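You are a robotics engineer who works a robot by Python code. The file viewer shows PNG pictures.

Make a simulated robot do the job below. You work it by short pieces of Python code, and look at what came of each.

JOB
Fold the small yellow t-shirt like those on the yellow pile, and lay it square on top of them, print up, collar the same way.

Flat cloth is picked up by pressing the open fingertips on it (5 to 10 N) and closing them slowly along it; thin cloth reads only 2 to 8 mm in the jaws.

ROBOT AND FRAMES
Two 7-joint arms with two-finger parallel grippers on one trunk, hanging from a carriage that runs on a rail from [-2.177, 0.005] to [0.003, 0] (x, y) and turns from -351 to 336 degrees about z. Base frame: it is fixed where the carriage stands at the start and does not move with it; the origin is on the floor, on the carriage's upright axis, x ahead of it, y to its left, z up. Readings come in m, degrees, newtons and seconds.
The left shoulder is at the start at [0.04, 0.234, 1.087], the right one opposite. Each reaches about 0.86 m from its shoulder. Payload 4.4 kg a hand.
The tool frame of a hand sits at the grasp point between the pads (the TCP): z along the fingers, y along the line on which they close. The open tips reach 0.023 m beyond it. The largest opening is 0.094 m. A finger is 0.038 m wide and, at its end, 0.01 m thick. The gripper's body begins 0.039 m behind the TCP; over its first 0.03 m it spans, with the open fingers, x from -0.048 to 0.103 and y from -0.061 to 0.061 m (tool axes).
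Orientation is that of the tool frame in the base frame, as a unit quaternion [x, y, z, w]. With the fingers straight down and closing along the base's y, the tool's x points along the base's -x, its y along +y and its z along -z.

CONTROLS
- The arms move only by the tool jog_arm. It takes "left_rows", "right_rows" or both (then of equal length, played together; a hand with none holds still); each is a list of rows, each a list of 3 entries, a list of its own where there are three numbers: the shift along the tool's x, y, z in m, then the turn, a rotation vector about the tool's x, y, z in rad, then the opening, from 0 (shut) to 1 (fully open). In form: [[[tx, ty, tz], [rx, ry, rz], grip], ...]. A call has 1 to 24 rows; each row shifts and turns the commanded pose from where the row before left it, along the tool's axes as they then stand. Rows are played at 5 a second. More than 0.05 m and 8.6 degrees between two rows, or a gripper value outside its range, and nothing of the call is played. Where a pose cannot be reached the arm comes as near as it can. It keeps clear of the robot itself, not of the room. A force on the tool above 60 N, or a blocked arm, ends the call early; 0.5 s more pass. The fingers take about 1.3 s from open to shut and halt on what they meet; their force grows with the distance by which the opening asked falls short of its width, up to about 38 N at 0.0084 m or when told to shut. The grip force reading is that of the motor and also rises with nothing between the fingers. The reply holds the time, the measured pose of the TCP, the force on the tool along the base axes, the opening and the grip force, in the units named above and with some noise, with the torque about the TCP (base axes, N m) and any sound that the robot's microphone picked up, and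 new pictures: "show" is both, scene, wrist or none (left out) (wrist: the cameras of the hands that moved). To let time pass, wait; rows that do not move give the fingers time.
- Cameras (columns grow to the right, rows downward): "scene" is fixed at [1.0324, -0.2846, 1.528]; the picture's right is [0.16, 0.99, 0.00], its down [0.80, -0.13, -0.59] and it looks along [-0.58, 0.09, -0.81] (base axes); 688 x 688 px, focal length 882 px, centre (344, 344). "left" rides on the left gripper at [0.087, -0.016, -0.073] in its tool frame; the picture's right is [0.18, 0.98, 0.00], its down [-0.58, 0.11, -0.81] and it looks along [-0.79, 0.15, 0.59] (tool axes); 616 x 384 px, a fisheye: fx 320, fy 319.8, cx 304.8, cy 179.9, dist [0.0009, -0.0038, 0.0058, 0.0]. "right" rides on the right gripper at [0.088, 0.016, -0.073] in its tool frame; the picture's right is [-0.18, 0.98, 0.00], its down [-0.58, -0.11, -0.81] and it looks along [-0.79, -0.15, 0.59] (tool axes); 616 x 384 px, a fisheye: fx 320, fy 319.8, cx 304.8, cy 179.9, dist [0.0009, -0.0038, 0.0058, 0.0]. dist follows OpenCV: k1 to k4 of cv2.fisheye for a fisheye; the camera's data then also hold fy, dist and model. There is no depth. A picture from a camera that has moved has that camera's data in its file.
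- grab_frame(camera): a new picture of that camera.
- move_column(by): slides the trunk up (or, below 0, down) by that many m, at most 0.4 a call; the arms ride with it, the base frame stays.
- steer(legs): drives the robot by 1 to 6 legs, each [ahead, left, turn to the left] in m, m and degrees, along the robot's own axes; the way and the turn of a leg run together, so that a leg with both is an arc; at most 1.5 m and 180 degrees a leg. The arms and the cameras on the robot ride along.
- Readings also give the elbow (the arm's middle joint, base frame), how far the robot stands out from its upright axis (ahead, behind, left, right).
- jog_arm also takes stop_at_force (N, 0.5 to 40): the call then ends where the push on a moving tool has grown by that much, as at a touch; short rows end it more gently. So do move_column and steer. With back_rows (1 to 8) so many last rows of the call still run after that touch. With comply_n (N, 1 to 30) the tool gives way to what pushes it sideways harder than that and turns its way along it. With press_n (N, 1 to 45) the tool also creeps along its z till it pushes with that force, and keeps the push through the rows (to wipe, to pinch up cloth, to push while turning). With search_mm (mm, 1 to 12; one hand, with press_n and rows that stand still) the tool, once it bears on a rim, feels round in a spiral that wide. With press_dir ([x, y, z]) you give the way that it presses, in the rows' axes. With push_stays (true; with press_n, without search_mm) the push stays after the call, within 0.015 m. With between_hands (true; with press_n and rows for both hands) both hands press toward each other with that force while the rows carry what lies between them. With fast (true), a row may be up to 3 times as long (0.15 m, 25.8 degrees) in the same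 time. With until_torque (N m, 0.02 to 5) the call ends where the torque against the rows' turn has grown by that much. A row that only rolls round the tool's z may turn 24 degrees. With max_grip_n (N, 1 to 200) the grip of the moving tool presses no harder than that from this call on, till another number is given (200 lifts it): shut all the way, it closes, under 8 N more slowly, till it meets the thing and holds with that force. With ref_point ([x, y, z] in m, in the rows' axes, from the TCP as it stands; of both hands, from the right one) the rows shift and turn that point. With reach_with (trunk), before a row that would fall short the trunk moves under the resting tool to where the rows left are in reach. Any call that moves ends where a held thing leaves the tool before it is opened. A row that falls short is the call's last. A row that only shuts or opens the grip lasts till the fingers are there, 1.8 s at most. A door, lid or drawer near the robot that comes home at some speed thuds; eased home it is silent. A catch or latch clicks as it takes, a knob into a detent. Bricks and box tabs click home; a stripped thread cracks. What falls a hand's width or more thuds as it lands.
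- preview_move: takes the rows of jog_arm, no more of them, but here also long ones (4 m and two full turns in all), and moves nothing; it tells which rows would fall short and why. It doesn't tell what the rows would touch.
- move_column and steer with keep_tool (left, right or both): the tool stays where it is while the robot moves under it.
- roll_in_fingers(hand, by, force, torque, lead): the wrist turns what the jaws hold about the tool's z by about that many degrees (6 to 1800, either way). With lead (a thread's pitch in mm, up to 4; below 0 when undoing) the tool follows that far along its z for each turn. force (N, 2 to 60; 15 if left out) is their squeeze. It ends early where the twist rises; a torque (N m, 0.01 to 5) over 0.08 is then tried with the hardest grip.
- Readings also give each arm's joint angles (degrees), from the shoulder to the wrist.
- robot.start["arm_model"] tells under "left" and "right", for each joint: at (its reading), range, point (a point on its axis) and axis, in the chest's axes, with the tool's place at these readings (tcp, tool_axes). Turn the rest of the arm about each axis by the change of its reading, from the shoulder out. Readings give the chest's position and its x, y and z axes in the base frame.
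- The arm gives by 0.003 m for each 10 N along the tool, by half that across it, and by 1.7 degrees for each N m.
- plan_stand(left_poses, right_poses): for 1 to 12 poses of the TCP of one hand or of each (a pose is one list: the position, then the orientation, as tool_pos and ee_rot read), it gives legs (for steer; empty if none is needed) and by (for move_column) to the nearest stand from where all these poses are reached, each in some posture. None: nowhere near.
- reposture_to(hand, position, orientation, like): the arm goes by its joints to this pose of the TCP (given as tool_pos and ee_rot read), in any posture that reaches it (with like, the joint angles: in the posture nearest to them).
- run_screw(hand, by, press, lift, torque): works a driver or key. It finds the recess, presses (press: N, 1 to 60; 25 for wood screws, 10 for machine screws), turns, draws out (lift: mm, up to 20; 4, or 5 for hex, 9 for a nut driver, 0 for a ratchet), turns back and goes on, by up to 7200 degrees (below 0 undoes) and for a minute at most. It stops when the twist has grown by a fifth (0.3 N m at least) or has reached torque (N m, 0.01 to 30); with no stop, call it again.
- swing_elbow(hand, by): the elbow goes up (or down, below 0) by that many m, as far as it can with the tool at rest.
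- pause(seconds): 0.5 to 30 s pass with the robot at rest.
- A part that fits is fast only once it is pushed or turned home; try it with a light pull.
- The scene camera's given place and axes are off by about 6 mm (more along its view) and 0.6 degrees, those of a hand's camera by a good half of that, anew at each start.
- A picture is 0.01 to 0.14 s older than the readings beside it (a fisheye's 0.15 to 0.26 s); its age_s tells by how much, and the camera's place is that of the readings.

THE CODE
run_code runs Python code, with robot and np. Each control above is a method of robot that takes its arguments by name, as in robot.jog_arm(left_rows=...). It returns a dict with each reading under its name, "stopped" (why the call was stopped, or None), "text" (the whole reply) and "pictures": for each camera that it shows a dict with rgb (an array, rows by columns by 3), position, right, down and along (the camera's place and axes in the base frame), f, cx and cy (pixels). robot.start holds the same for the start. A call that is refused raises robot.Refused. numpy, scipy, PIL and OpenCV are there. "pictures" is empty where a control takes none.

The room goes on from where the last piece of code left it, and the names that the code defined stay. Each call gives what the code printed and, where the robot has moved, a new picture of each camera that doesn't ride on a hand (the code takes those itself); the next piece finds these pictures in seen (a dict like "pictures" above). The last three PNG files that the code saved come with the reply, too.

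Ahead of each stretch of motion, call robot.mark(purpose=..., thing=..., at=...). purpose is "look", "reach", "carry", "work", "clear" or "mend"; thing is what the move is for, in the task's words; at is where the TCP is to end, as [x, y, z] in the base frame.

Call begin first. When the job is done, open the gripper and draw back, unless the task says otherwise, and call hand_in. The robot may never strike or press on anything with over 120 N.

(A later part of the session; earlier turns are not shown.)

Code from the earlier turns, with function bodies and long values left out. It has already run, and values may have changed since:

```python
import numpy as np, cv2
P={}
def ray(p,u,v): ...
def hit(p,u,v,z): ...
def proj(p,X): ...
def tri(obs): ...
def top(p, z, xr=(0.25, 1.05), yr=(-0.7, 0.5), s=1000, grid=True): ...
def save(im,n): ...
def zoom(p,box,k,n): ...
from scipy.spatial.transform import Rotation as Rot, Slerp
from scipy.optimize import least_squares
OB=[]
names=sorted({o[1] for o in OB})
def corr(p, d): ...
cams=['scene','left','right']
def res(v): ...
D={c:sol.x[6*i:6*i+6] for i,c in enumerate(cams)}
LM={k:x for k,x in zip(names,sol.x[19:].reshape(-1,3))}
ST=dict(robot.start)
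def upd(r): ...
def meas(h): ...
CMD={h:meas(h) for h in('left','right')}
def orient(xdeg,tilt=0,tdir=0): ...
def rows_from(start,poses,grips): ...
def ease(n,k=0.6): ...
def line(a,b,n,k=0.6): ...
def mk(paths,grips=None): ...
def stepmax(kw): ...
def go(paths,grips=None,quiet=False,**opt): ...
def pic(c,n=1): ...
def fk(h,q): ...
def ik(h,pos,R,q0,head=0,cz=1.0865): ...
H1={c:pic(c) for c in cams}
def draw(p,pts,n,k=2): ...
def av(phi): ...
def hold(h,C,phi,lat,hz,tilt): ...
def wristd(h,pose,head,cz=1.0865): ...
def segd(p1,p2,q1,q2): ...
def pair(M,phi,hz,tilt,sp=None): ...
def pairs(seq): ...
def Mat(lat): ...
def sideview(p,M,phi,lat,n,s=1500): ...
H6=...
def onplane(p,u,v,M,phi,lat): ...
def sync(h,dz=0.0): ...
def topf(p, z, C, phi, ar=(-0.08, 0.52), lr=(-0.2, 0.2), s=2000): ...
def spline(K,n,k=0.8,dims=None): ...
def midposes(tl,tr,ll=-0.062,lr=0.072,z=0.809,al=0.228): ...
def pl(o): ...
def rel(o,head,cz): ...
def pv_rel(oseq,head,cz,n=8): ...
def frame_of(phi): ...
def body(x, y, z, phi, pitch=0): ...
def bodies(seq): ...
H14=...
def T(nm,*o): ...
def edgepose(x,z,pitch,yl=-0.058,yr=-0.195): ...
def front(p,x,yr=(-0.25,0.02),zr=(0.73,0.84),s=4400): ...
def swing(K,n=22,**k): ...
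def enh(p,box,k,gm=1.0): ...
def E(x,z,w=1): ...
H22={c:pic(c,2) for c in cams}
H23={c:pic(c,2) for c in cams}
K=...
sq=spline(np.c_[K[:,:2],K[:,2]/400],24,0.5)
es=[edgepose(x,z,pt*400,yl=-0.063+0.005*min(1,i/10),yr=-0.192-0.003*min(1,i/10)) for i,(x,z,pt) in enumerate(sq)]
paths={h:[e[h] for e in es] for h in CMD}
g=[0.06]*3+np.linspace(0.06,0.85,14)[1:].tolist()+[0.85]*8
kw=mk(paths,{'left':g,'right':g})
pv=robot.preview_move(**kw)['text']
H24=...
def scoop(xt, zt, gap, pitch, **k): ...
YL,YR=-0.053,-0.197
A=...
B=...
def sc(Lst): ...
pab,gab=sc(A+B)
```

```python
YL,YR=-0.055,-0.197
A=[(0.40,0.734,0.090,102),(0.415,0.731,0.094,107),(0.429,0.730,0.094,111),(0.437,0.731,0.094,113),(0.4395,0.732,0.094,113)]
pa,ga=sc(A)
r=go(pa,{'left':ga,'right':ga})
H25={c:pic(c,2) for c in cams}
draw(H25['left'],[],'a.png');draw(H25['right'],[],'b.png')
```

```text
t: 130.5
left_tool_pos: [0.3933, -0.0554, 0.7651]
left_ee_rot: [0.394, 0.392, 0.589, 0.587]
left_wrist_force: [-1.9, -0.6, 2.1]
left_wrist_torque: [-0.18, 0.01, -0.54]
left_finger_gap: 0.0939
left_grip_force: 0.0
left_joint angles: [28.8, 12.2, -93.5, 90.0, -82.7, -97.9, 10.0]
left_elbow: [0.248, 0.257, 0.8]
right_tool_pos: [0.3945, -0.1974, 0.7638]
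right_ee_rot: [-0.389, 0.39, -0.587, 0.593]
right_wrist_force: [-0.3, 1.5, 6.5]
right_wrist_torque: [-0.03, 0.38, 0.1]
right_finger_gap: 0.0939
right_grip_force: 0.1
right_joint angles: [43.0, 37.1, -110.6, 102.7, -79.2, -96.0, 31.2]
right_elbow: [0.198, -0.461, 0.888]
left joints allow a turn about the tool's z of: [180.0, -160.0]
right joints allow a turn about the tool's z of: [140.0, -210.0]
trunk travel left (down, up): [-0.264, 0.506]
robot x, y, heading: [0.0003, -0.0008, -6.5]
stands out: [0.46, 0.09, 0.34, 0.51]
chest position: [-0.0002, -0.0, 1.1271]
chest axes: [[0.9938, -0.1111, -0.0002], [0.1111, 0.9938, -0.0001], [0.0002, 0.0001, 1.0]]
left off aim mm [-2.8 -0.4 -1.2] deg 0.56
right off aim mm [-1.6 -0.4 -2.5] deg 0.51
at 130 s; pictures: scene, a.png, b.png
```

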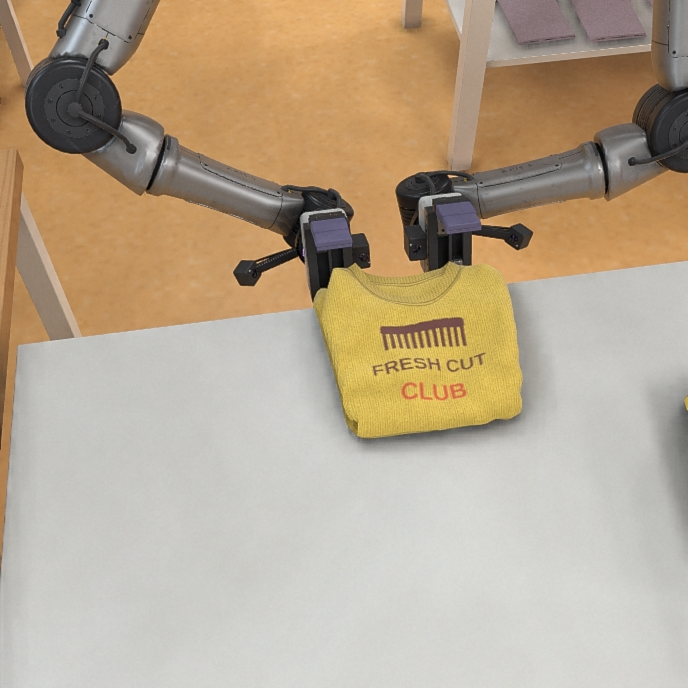

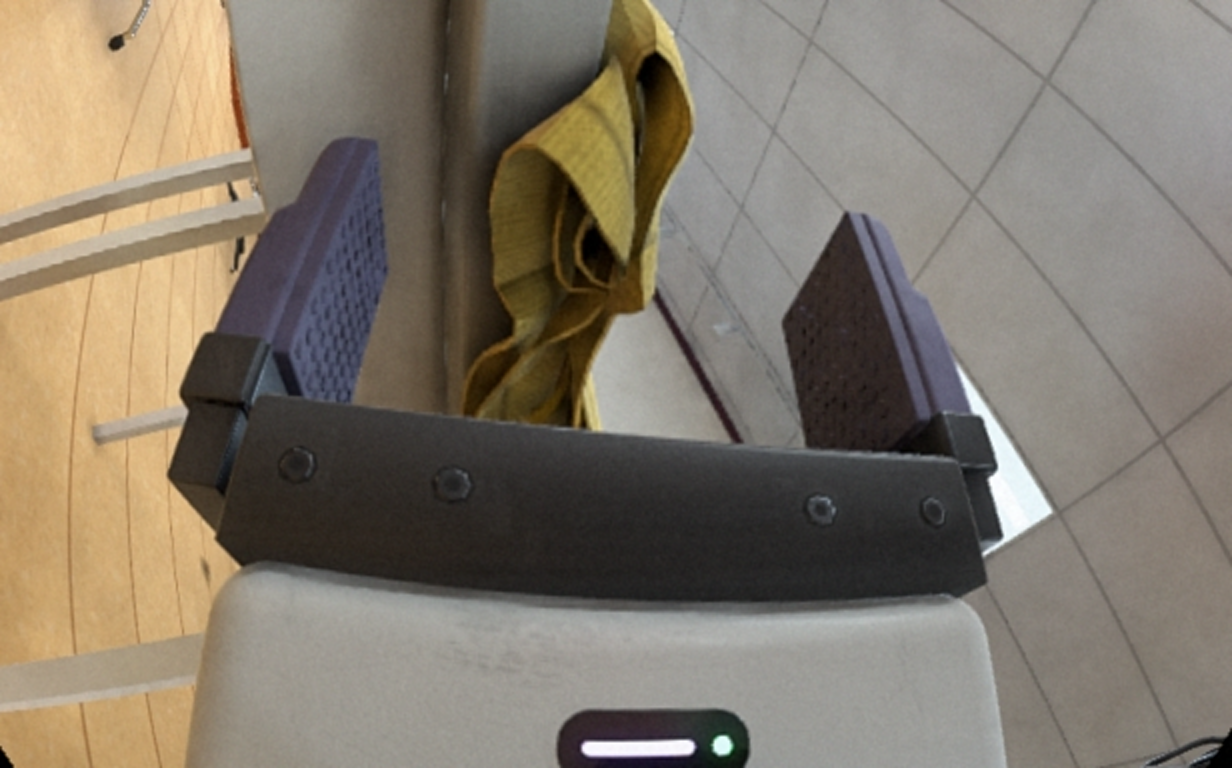

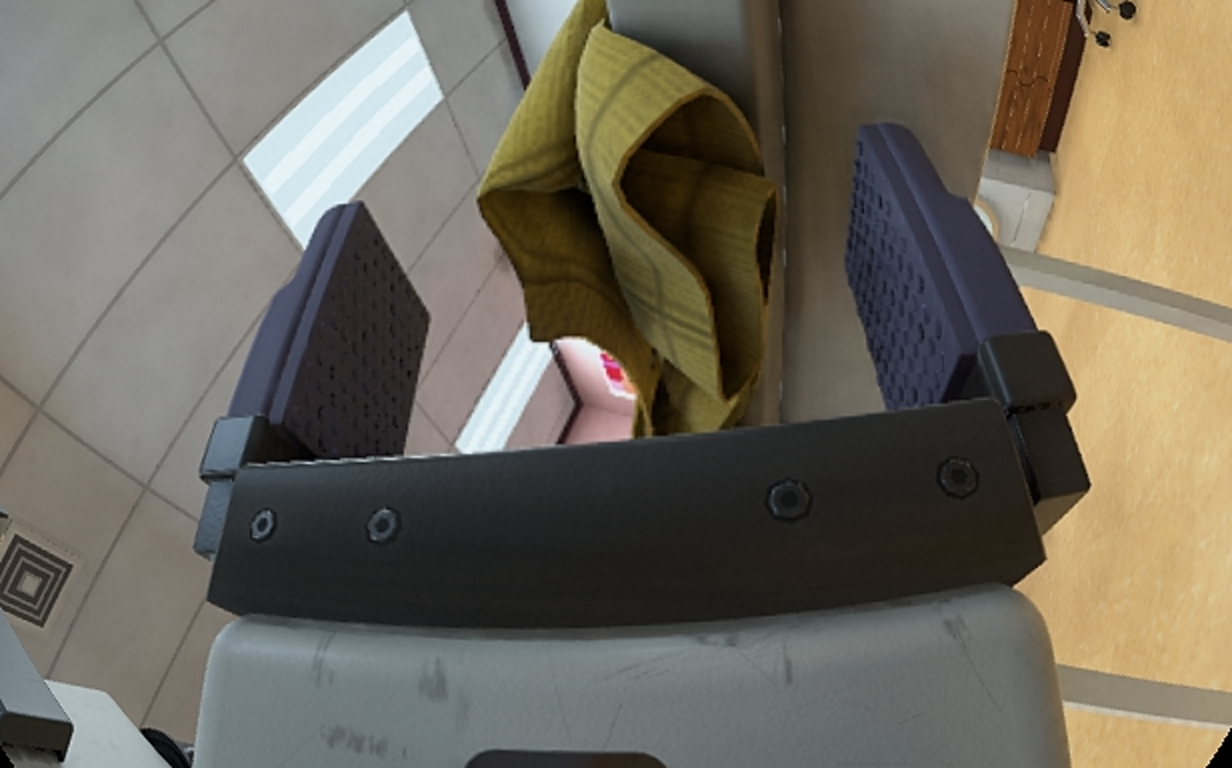

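```python
xt=0.4412
B=[(xt,0.739,0.087,113),(xt,0.746,0.079,113),(xt,0.753,0.070,113),(xt,0.760,0.061,112),(xt,0.766,0.053,110),(xt,0.772,0.045,107),(xt,0.777,0.038,104),(xt,0.780,0.032,101),(xt,0.782,0.027,98)]
pb,gb=sc(B)
r=go(pb,{'left':gb,'right':gb})
H26={c:pic(c,2) for c in cams}
draw(H26['left'],[],'a.png');draw(H26['right'],[],'b.png')
```

```text
t: 132.6
left_tool_pos: [0.4127, -0.0555, 0.7908]
left_ee_rot: [0.466, 0.466, 0.532, 0.532]
left_wrist_force: [-1.0, -0.3, 2.7]
left_wrist_torque: [0.0, 0.03, -0.45]
left_finger_gap: 0.0269
left_grip_force: 0.0
left_joint angles: [29.7, 14.3, -88.2, 101.5, -67.3, -93.6, 1.0]
left_elbow: [0.256, 0.27, 0.805]
right_tool_pos: [0.4143, -0.1977, 0.7909]
right_ee_rot: [-0.463, 0.463, -0.533, 0.535]
right_wrist_force: [1.0, 1.3, 4.5]
right_wrist_torque: [-0.34, 0.06, -0.01]
right_finger_gap: 0.0265
right_grip_force: 0.1
right_joint angles: [46.9, 41.5, -107.4, 114.5, -62.8, -86.7, 23.2]
right_elbow: [0.2, -0.485, 0.915]
left joints allow a turn about the tool's z of: [180.0, -170.0]
right joints allow a turn about the tool's z of: [150.0, -210.0]
trunk travel left (down, up): [-0.264, 0.506]
robot x, y, heading: [0.0003, -0.0008, -6.5]
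stands out: [0.46, 0.09, 0.35, 0.54]
chest position: [0.0001, -0.0, 1.1267]
chest axes: [[0.9938, -0.1111, 0.0001], [0.1111, 0.9938, -0.0001], [-0.0001, 0.0001, 1.0]]
left off aim mm [-2.5 -0.5 -1.4] deg 0.43
right off aim mm [-0.9 -0.7 -1.3] deg 0.22
at 133 s; pictures: scene, a.png, b.png
```

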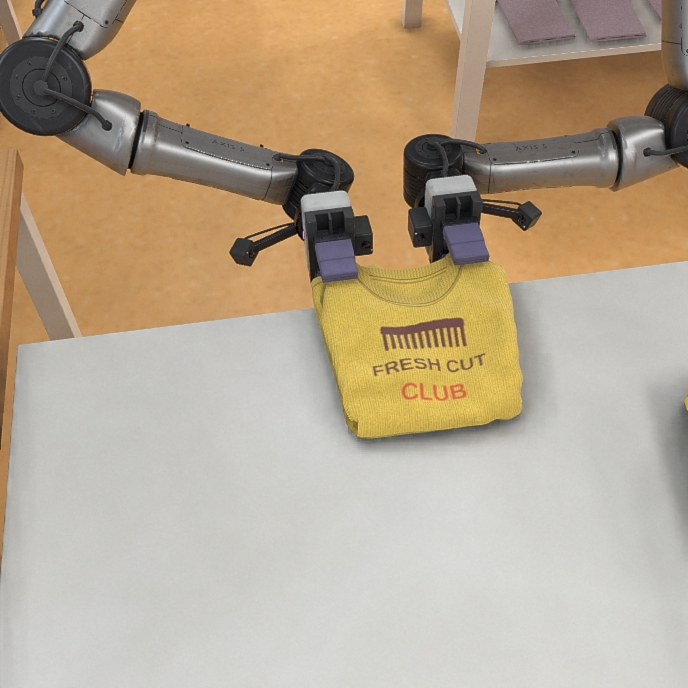

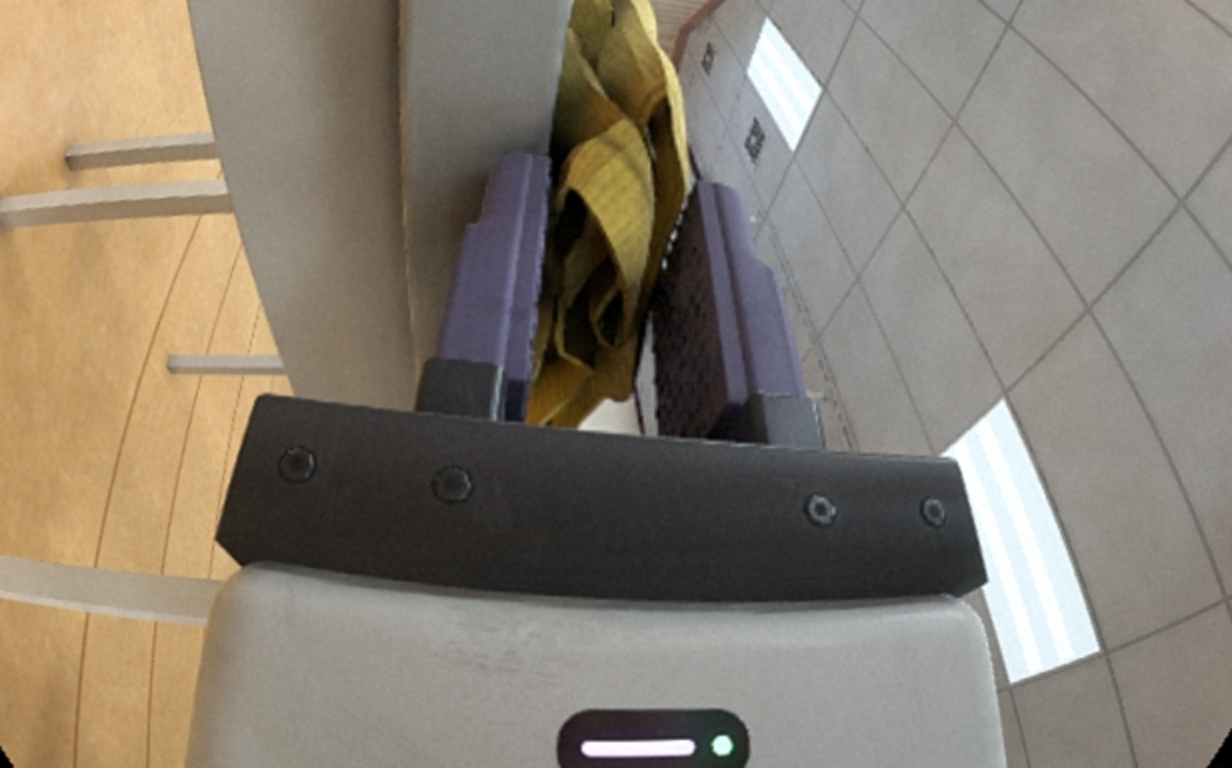

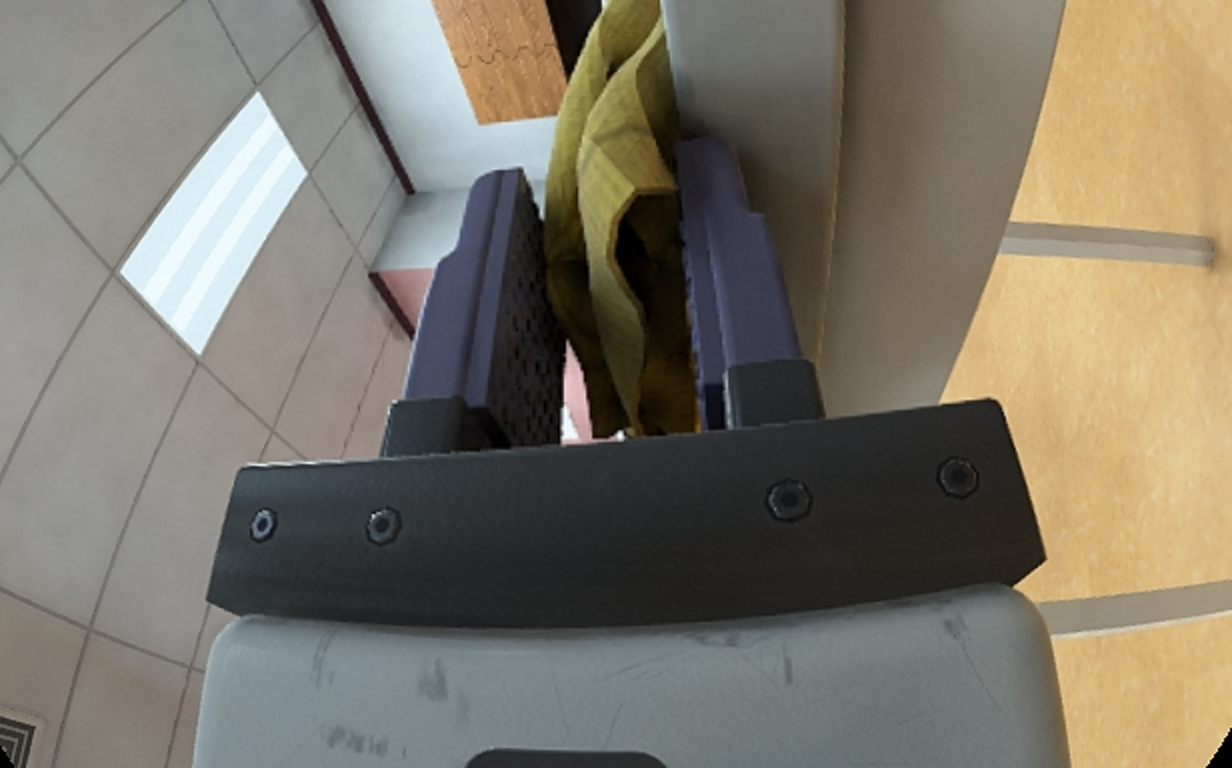

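```python
es=[edgepose(0.4170,0.791,94,yl=YL,yr=YR),edgepose(0.4182,0.790,90,yl=YL,yr=YR),edgepose(0.4186,0.7895,88,yl=YL,yr=YR),edgepose(0.4186,0.7895,88,yl=YL,yr=YR),edgepose(0.4186,0.7895,88,yl=YL,yr=YR)]
paths={h:[e[h] for e in es] for h in CMD}
paths['left']=[(p+[0.0012,0,0],R) for p,R in paths['left']]
g=[0.22,0.15,0.08,0,0]
r=go(paths,{'left':g,'right':g})
H27={c:pic(c,2) for c in cams}
draw(H27['left'],[],'a.png');draw(H27['right'],[],'b.png')
```

```text
t: 139.3
left_tool_pos: [0.4178, -0.0557, 0.7879]
left_ee_rot: [0.512, 0.508, 0.491, 0.489]
left_wrist_force: [-0.7, -0.6, 1.7]
left_mean force: [-0.77, -0.55, 1.69]
left_wrist_torque: [-0.01, 0.16, -0.33]
left_finger_gap: 0.0081
left_grip_force: 5.0
left_joint angles: [28.9, 14.5, -84.7, 105.2, -57.7, -92.3, -3.5]
left_elbow: [0.253, 0.271, 0.803]
right_tool_pos: [0.4171, -0.1971, 0.7878]
right_ee_rot: [-0.507, 0.508, -0.491, 0.493]
right_wrist_force: [1.0, 2.1, 4.2]
right_mean force: [1.2, 2.17, 4.16]
right_wrist_torque: [-0.26, 0.19, -0.03]
right_finger_gap: 0.0073
right_grip_force: 34.9
right_joint angles: [49.0, 42.7, -107.1, 118.5, -51.5, -83.6, 19.8]
right_elbow: [0.204, -0.492, 0.926]
left joints allow a turn about the tool's z of: [190.0, -190.0]
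right joints allow a turn about the tool's z of: [290.0, -210.0]
trunk travel left (down, up): [-0.264, 0.506]
robot x, y, heading: [0.0003, -0.0008, -6.5]
stands out: [0.46, 0.09, 0.36, 0.54]
chest position: [-0.0, 0.0001, 1.1262]
chest axes: [[0.9938, -0.1111, 0.0], [0.1111, 0.9938, 0.0], [0.0, 0.0, 1.0]]
left off aim mm [-2.  -0.7 -1.6] deg 0.47
right off aim mm [-1.5 -0.1 -1.7] deg 0.29
at 139 s; pictures: scene, a.png, b.png
```

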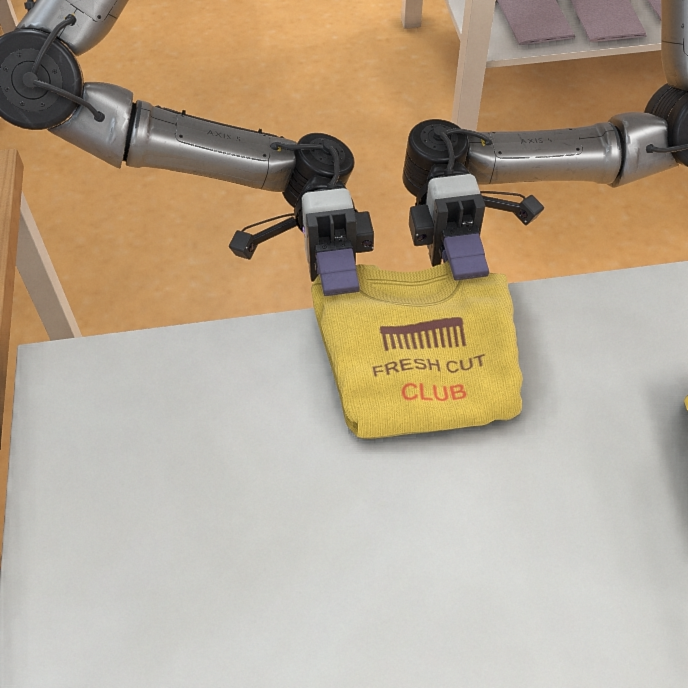

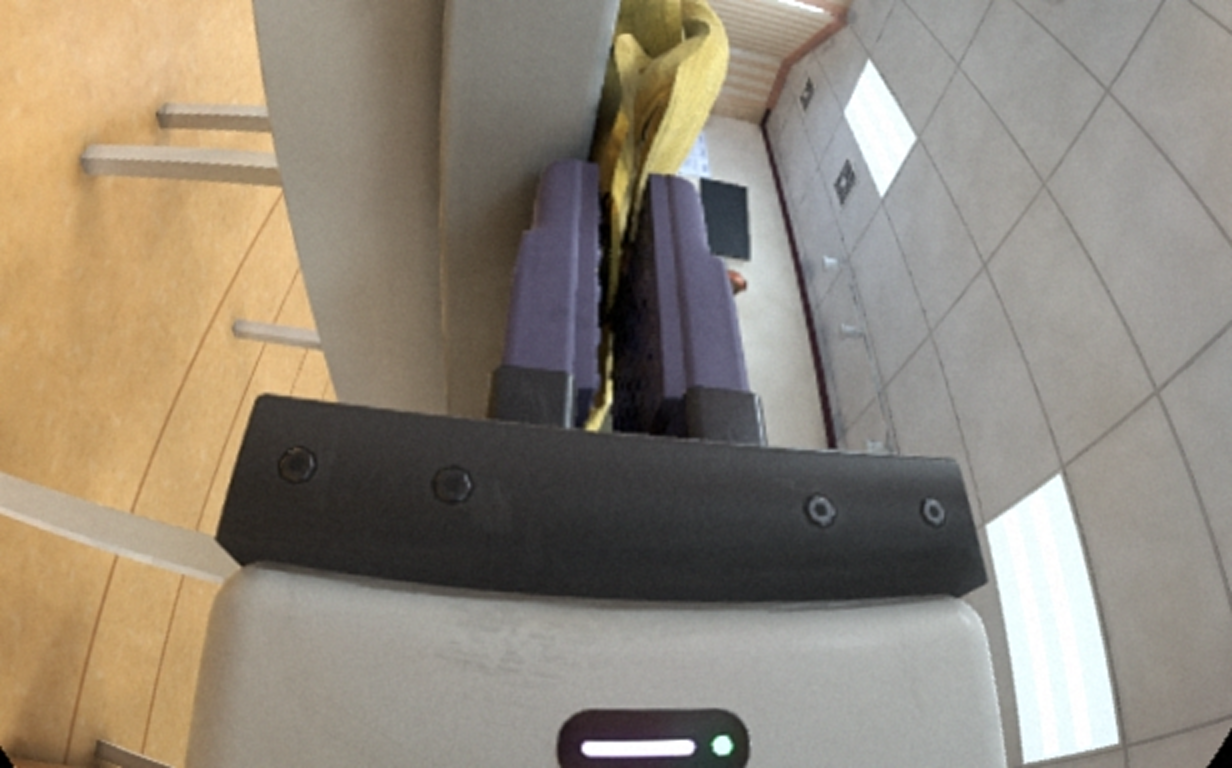

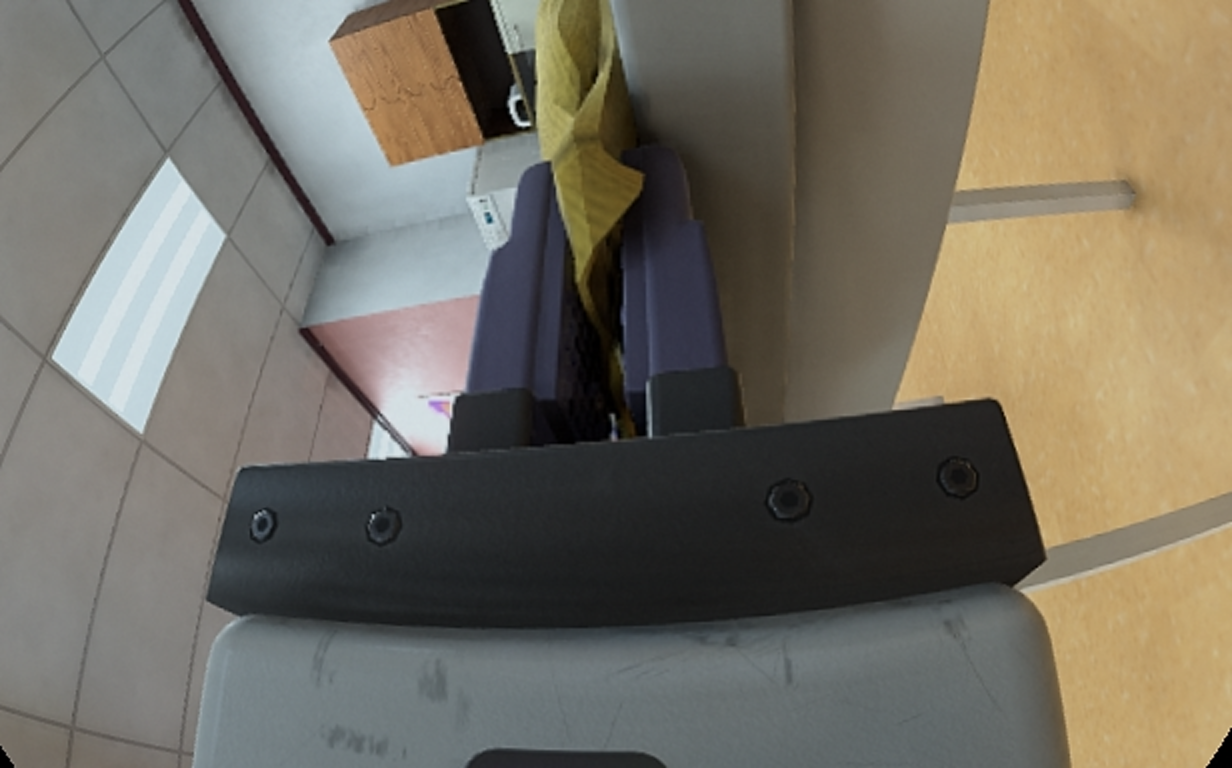

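```python
def uncorr(p,d):
    B=np.stack([p['right'],p['down'],p['along']],1); A=B@Rot.from_rotvec(d[3:]).as_matrix().T; q=dict(p)
    q['position']=np.array(p['position'])-A@d[:3]; q['right'],q['down'],q['along']=A[:,0],A[:,1],A[:,2]; return q
D0={c:D[c].copy() for c in D}
OB2=[(c,P[c],k,uv) for c,k,uv,_ in OB]
for k,uv in dict(hn=(325,19),hf=(1206,250)).items(): OB2.append(('left',uncorr(H1['left'],D0['left']),k,np.array(uv)/2-0.25))
for k,uv in dict(cf=(108,104),st=(1105,232),k1=(298,319),k2=(512,288),ah=(818,63)).items(): OB2.append(('right',uncorr(H1['right'],D0['right']),k,np.array(uv)/2-0.25))
def res2(v):
    Dd={c:v[6*i:6*i+6] for i,c in enumerate(cams)}; X=v[18:].reshape(-1,3); r=[]
    for c,p,k,uv in OB2: r+=list((proj(corr(p,Dd[c]),X[names.index(k)])-uv)/0.9)
    for c in cams:
        s=1 if c=='scene' else 0.6; r+=list(Dd[c][:3]/(0.004*s))+list(Dd[c][3:]/(np.radians(0.4)*s))
    for i,k in enumerate(names): r.append((X[i,2]-0.784+(0.004 if k=='tc' else 0))/0.0015)
    r.append((X[names.index('tc'),0]-0.444)/0.002)
    return np.array(r)
s2_=least_squares(res2,np.r_[np.concatenate([D0[c] for c in cams]),np.array([LM[k] for k in names]).ravel()])
D1={c:s2_.x[6*i:6*i+6] for i,c in enumerate(cams)}; print(s2_.cost)
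for c in cams: print(c,np.round(D1[c][:3]*1000,1),np.round(np.degrees(D1[c][3:]),2))
D=D1
PC={c:corr(P[c],D[c]) for c in cams}
def rc(Hh,c): return corr(uncorr(Hh[c],D0[c]),D[c])
print(tri([(PC['left'],312.6,162.6),(PC['right'],583.2,182.2)]))
print(tri([(PC['left'],312.6,162.6),(PC['right'],583.2,182.2),(rc(H14,'right'),122,220)]))
zoom(H6['right'],(490,190,580,290),9,'a.png'); zoom(H14['right'],(110,185,240,245),8,'b.png')
for z in(0.836,0.843):
    print(z,{nm:np.round(hit(PC['left'],*uv,z)[:2],4).tolist() for nm,uv in dict(farR=(312.8,163),nearR=(364,69),tipR=(401.5,61),tipL=(462.5,88.5),nearL=(471.5,113.5),farmid=(394,186.3)).items()})
save(top(rc(H24,'scene'),0.80,xr=(0.36,0.68),yr=(-0.28,0.03),s=3000),'c.png')
```

```text
19.697086748191648
scene [-2.1 -1.4  3.2] [-0.14 -0.19  0.07]
left [ 0.9  2.5 -5. ] [ 0.23  0.11 -0.04]
right [-1.4  4.2 -0.4] [-0.17 -0.05  0.1 ]
(array([0.8108256 , 0.08067335, 0.84362422]), [array([-0.6,  1.4]), array([ 0.2, -1.1])])
(array([0.81195211, 0.0807119 , 0.84199827]), [array([-0.7,  1.1]), array([-0.3, -1.5]), array([0.1, 1.1])])
0.836 {'farR': [0.8172, 0.0833], 'nearR': [0.6342, 0.1068], 'tipR': [0.6119, 0.1467], 'tipL': [0.627, 0.2442], 'nearL': [0.6628, 0.2822], 'farmid': [0.8524, 0.2372]}
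0.843 {'farR': [0.8089, 0.0815], 'nearR': [0.63, 0.1044], 'tipR': [0.6081, 0.1435], 'tipL': [0.6229, 0.2388], 'nearL': [0.6579, 0.276], 'farmid': [0.8433, 0.232]}
at 139 s; pictures: a.png, b.png, c.png
```

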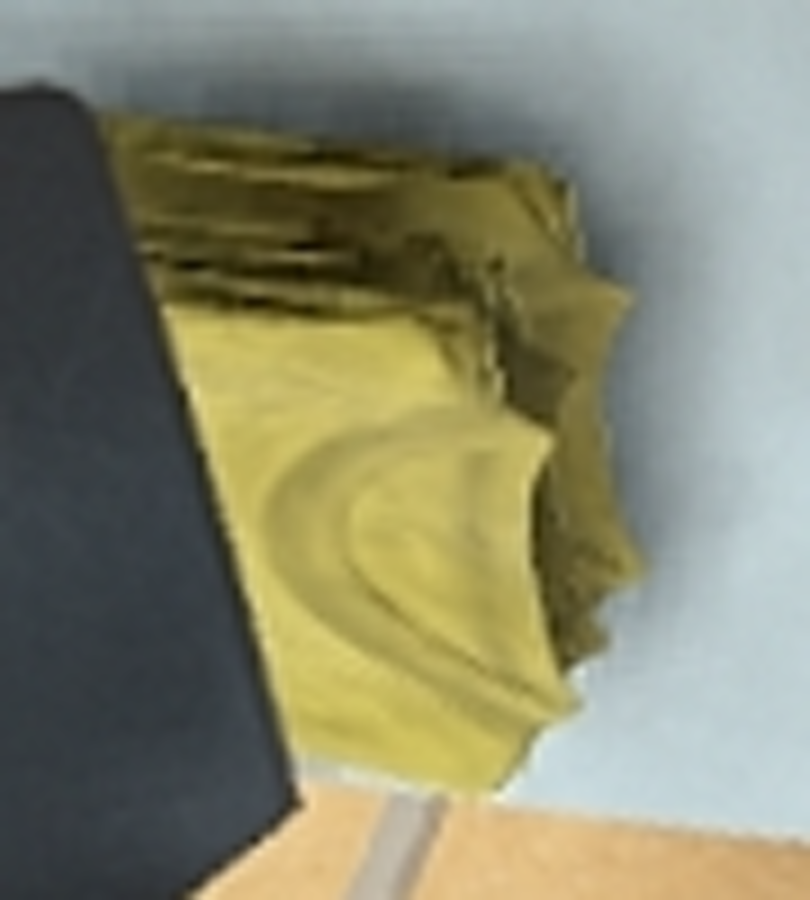

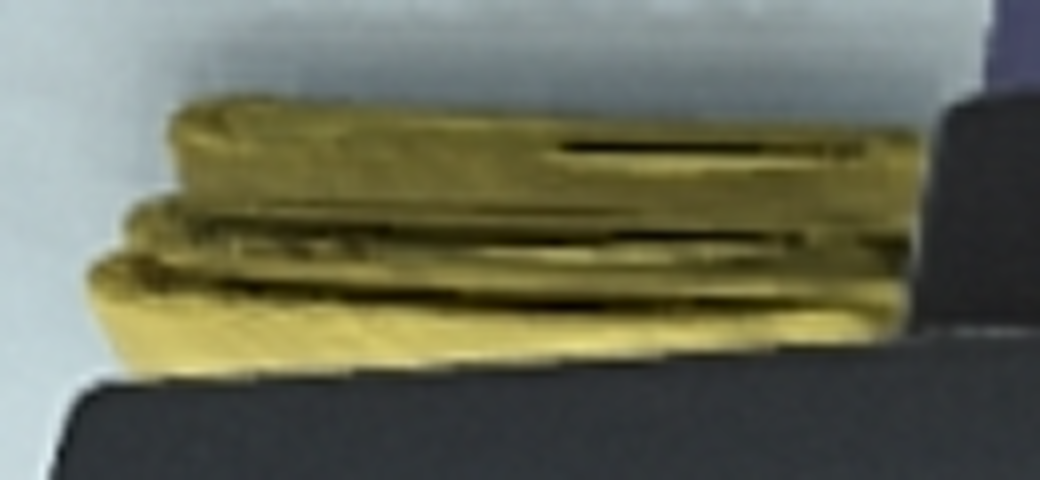

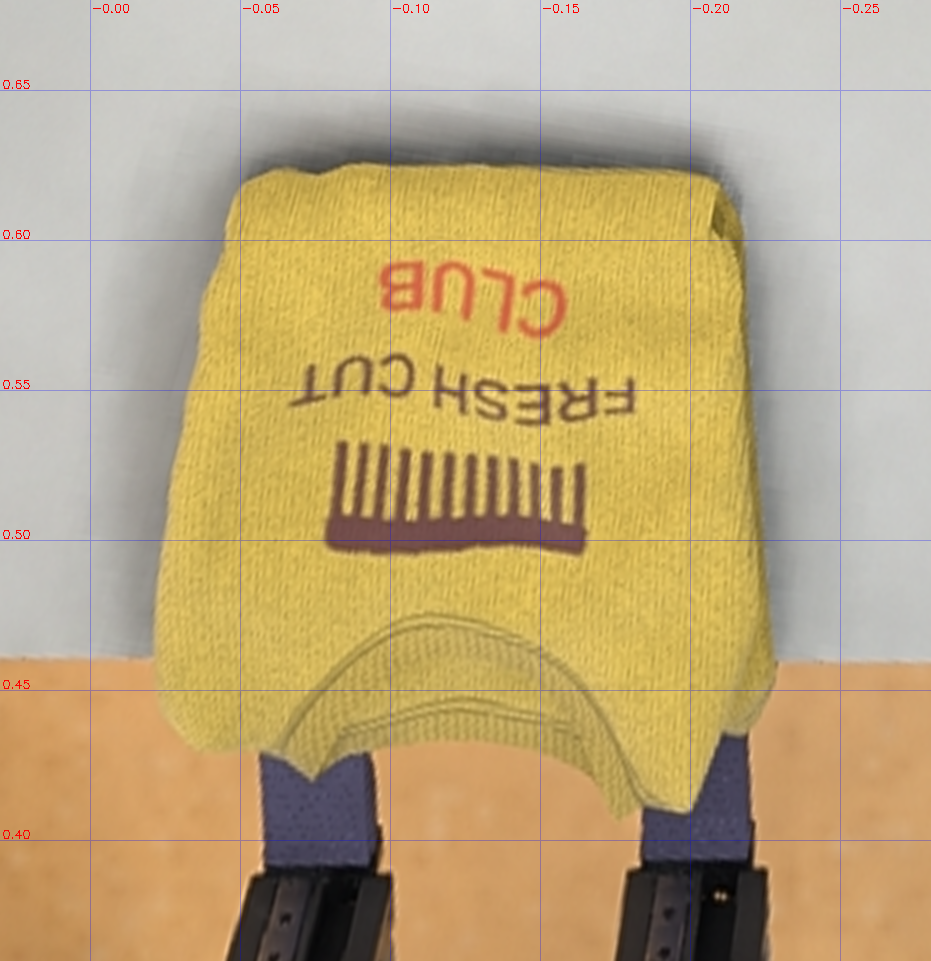

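```python
R6=rc(H6,'right')
for nm,a,b in[('tipR',(401.5,61),(551.3,238.3)),('tipL',(462.5,88.5),(554.4,268.6)),('nearL',(471.5,113.5),(544.8,278.3)),('nearR',(364,69),(537.8,225.6))]: T(nm,(PC['left'],*a),(R6,*b))
def carry(x,y,z,phi,pitch,sp):
    a,n=av(phi); M=np.array([x,y,z])
    return {'left':(M-sp/2*n+0.0006*a,orient(phi+90,pitch,phi)),'right':(M+sp/2*n-0.0006*a,orient(phi-90,pitch,phi))}
def carries(seq):
    es=[carry(*s) for s in seq]; return {h:[e[h] for e in es] for h in('left','right')}
K=np.array([[0.4192,-0.126,0.7895,0,88,0.142],[0.423,-0.126,0.83,0,86,0.142],[0.438,-0.126,0.872,0,82,0.141],[0.475,-0.126,0.925,0,77,0.139],[0.525,-0.125,0.975,-2,73,0.137],[0.565,-0.118,1.03,-7,72,0.136],[0.59,-0.108,1.075,-12,72,0.136]])
seq=spline(K,22,0.8,dims=[0,1,2]); paths=carries(seq); kw=mk(paths); print(stepmax(kw)); pv=robot.preview_move(**kw)['text']; print(pv)
if pv.startswith('every row'):
    robot.mark(purpose='carry',thing='folded small yellow t-shirt, to the yellow pile',at=[0.644,0.257,0.865])
    r=go(paths)
    H28={c:pic(c,2) for c in cams}
    draw(H28['left'],[],'a.png');draw(H28['right'],[],'b.png')
```

```text
tipR [0.6093 0.1454 0.8389] [[0.3, -0.7], [-0.5, 0.1]]
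tipL [0.6243 0.2408 0.8402] [[0.1, -0.1], [-0.2, -0.0]]
nearL [0.6536 0.2719 0.8471] [[0.3, -0.8], [-0.5, 0.1]]
nearR [0.6254 0.1032 0.846 ] [[0.6, -2.0], [-1.3, 0.4]]
{'left_rows': (np.float64(0.0233), np.float64(1.8), 22), 'right_rows': (np.float64(0.0223), np.float64(1.8), 22)}
every row is in reach
t: 144.2
left_tool_pos: [0.6041, -0.0429, 1.072]
left_ee_rot: [0.629, 0.512, 0.37, 0.453]
left_wrist_force: [0.0, 0.3, 0.6]
left_wrist_torque: [0.08, -0.03, -0.3]
left_finger_gap: 0.0081
left_grip_force: 5.1
left_joint angles: [56.7, 12.7, -50.1, 109.6, -0.2, -86.6, -40.7]
left_elbow: [0.391, 0.252, 0.94]
right_tool_pos: [0.5736, -0.1752, 1.0737]
right_ee_rot: [-0.512, 0.627, -0.455, 0.371]
right_wrist_force: [0.2, 2.2, 1.0]
right_wrist_torque: [-0.26, -0.05, -0.06]
right_finger_gap: 0.0071
right_grip_force: 34.3
right_joint angles: [84.6, 33.5, -84.0, 117.3, 15.5, -90.3, -4.8]
right_elbow: [0.32, -0.453, 1.099]
left joints allow a turn about the tool's z of: [220.0, -110.0]
right joints allow a turn about the tool's z of: [250.0, -220.0]
trunk travel left (down, up): [-0.264, 0.506]
robot x, y, heading: [0.0003, -0.0008, -6.5]
stands out: [0.63, 0.09, 0.36, 0.48]
chest position: [-0.0001, -0.0, 1.1262]
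chest axes: [[0.9938, -0.1111, -0.0001], [0.1111, 0.9938, -0.0001], [0.0001, 0.0001, 1.0]]
left off aim mm [-0.6 -1.3 -3. ] deg 0.55
right off aim mm [-1.7 -0.8 -1.3] deg 0.45
at 145 s; pictures: scene, a.png, b.png
```

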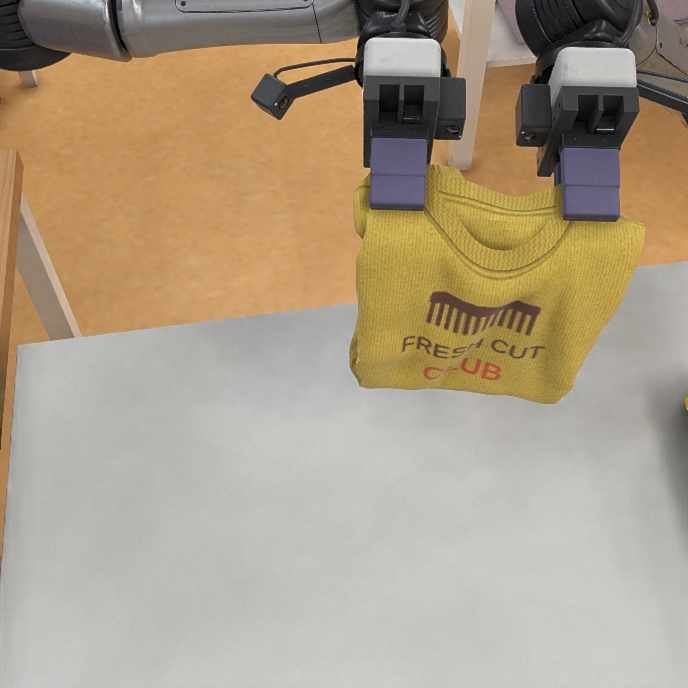

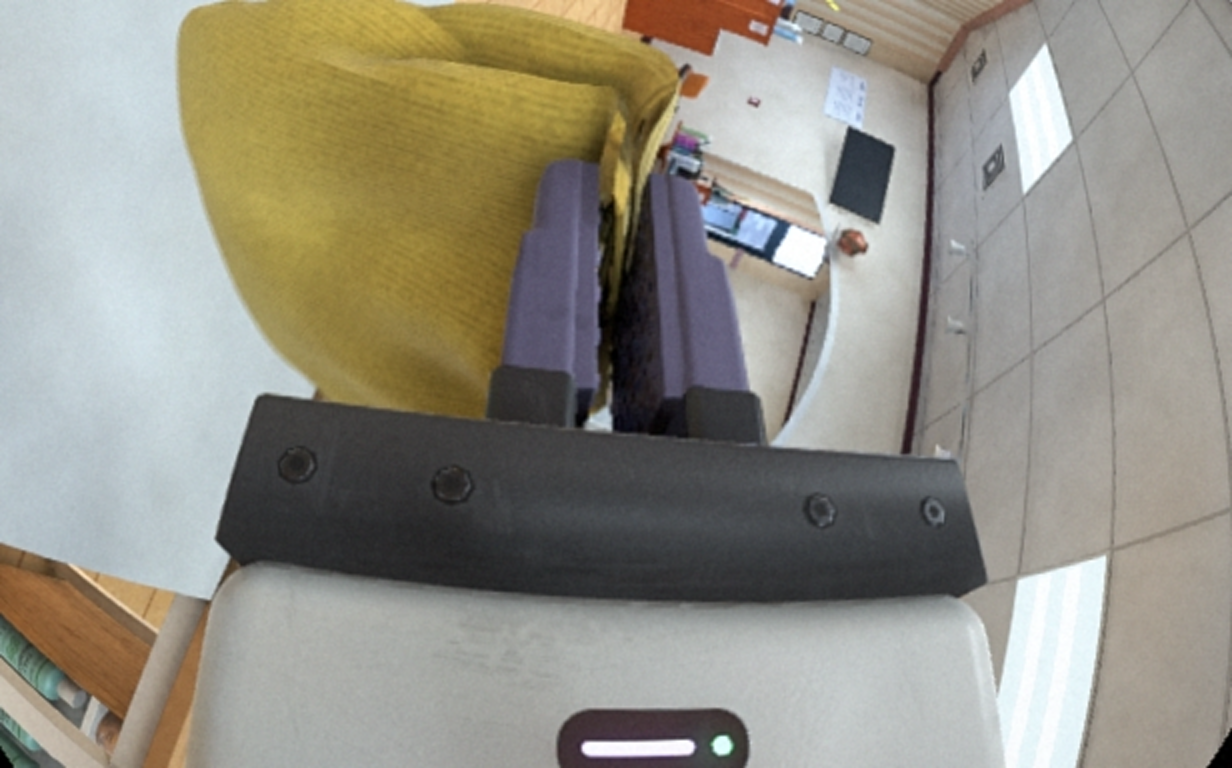

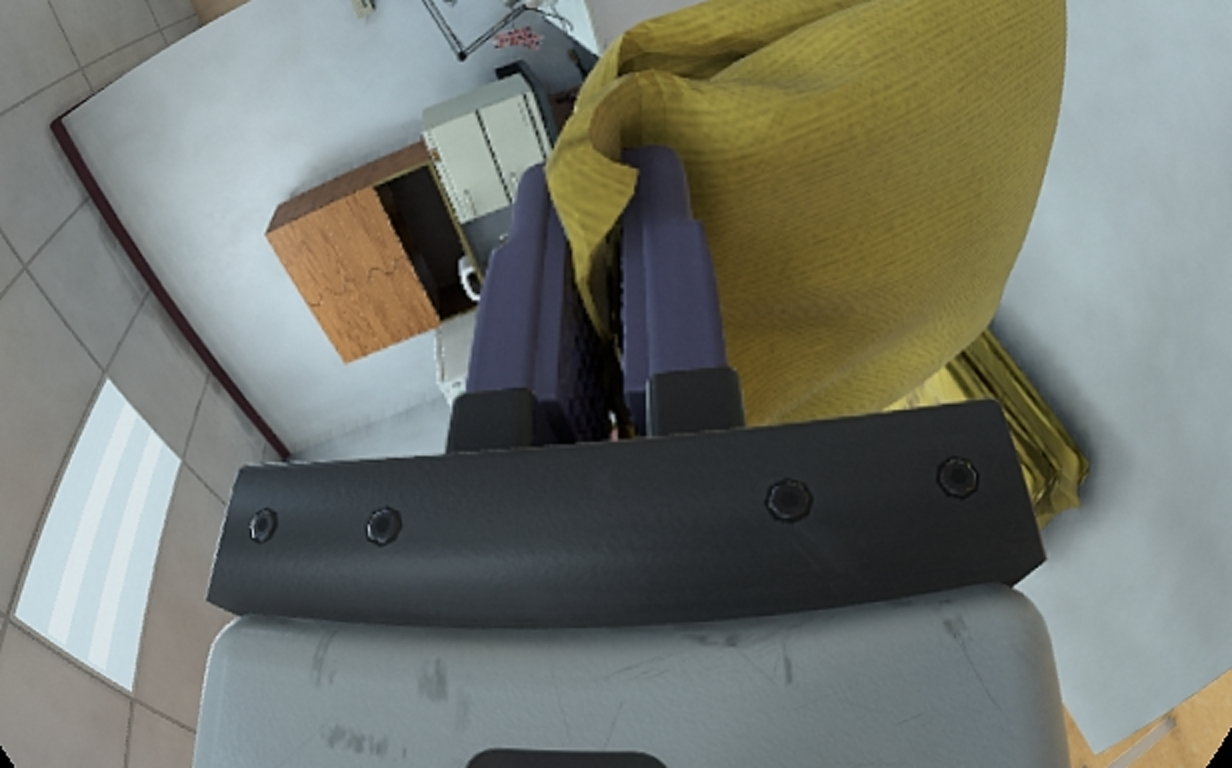

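```python
def chead(): 
    ax=ST['chest axes']; return np.degrees(np.arctan2(ax[1][0],ax[1][1]))*-1
h0=chead(); m0={h:meas(h) for h in CMD}
r=upd(robot.steer(legs=[[0,0,15.5]])); h1=chead(); print(h0,h1,r['stopped'],r['robot x, y, heading']); HEAD=h1
dR=Rot.from_euler('z',h1-h0,degrees=True)
for h in CMD:
    CMD[h]=(dR.apply(CMD[h][0]),dR*CMD[h][1]); print(h,np.round((meas(h)[0]-CMD[h][0])*1000,1))
Mc=(CMD['left'][0]+CMD['right'][0])/2; ph=-12+h1-h0; print(Mc,ph)
PP=-9.0; ap,np_=av(PP); PCOL=np.array([0.617,0.1925,0])
def onp(al,z,pitch,lat=0,sp=0.136,phi=PP):
    p=PCOL+al*ap+lat*np_; return [p[0],p[1],z,phi,pitch,sp]
K=np.array([[*Mc,ph,72,0.136],[0.68,0.125,1.075,-4,73,0.136],[0.76,0.160,1.07,-8,75,0.136],onp(0.195,1.062,76)])
seq=spline(K,18,0.9,dims=[0,1,2]); paths=carries(seq); kw=mk(paths); print(stepmax(kw)); pv=robot.preview_move(**kw)['text']; print(pv)
if pv.startswith('every row'):
    r=go(paths)
    H29={c:pic(c,2) for c in cams}
    pts=[PCOL+a*ap+l*np_+[0,0,0.843] for a,l in[(0,-0.049),(0,0.049),(0.022,0.087),(0.022,-0.087),(0.215,0.085),(0.215,-0.085),(0.219,0)]]
    draw(H29['left'],pts,'a.png');draw(H29['right'],pts,'b.png')
```

```text
-6.378788391207443 9.212707965809832 None [-0.0004, -0.0005, 9.4]
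left [-0.4 -1.3 -3. ]
right [-1.4 -1.  -1.4]
[0.59731736 0.05455249 1.075     ] 3.5914963570172747
{'left_rows': (np.float64(0.0223), np.float64(1.3), 18), 'right_rows': (np.float64(0.0202), np.float64(1.3), 18)}
every row is in reach
t: 151.0
left_tool_pos: [0.8192, 0.2289, 1.0571]
left_ee_rot: [0.6, 0.517, 0.398, 0.464]
left_wrist_force: [0.6, -1.1, 1.3]
left_wrist_torque: [0.1, -0.03, -0.18]
left_finger_gap: 0.0081
left_grip_force: 5.4
left_joint angles: [72.8, 9.4, -49.1, 49.0, 31.7, -31.1, -70.4]
left_elbow: [0.354, 0.333, 1.035]
right_tool_pos: [0.7964, 0.0949, 1.0605]
right_ee_rot: [-0.516, 0.597, -0.466, 0.399]
right_wrist_force: [0.0, 1.6, 3.4]
right_wrist_torque: [-0.14, 0.13, 0.02]
right_finger_gap: 0.0071
right_grip_force: 33.9
right_joint angles: [85.5, 1.1, -85.0, 50.1, 9.3, -67.6, -7.3]
right_elbow: [0.443, -0.141, 1.099]
left joints allow a turn about the tool's z of: [230.0, -300.0]
right joints allow a turn about the tool's z of: [210.0, -190.0]
trunk travel left (down, up): [-0.263, 0.507]
robot x, y, heading: [-0.0004, -0.0005, 9.4]
stands out: [0.88, 0.09, 0.36, 0.3]
chest position: [-0.0002, 0.0, 1.1256]
chest axes: [[0.9871, 0.1604, -0.0002], [-0.1604, 0.9871, 0.0], [0.0002, 0.0001, 1.0]]
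left off aim mm [-1.6 -0.2 -4.9] deg 0.8
right off aim mm [-2.  -0.  -1.5] deg 0.6
at 152 s; pictures: scene, a.png, b.png
```

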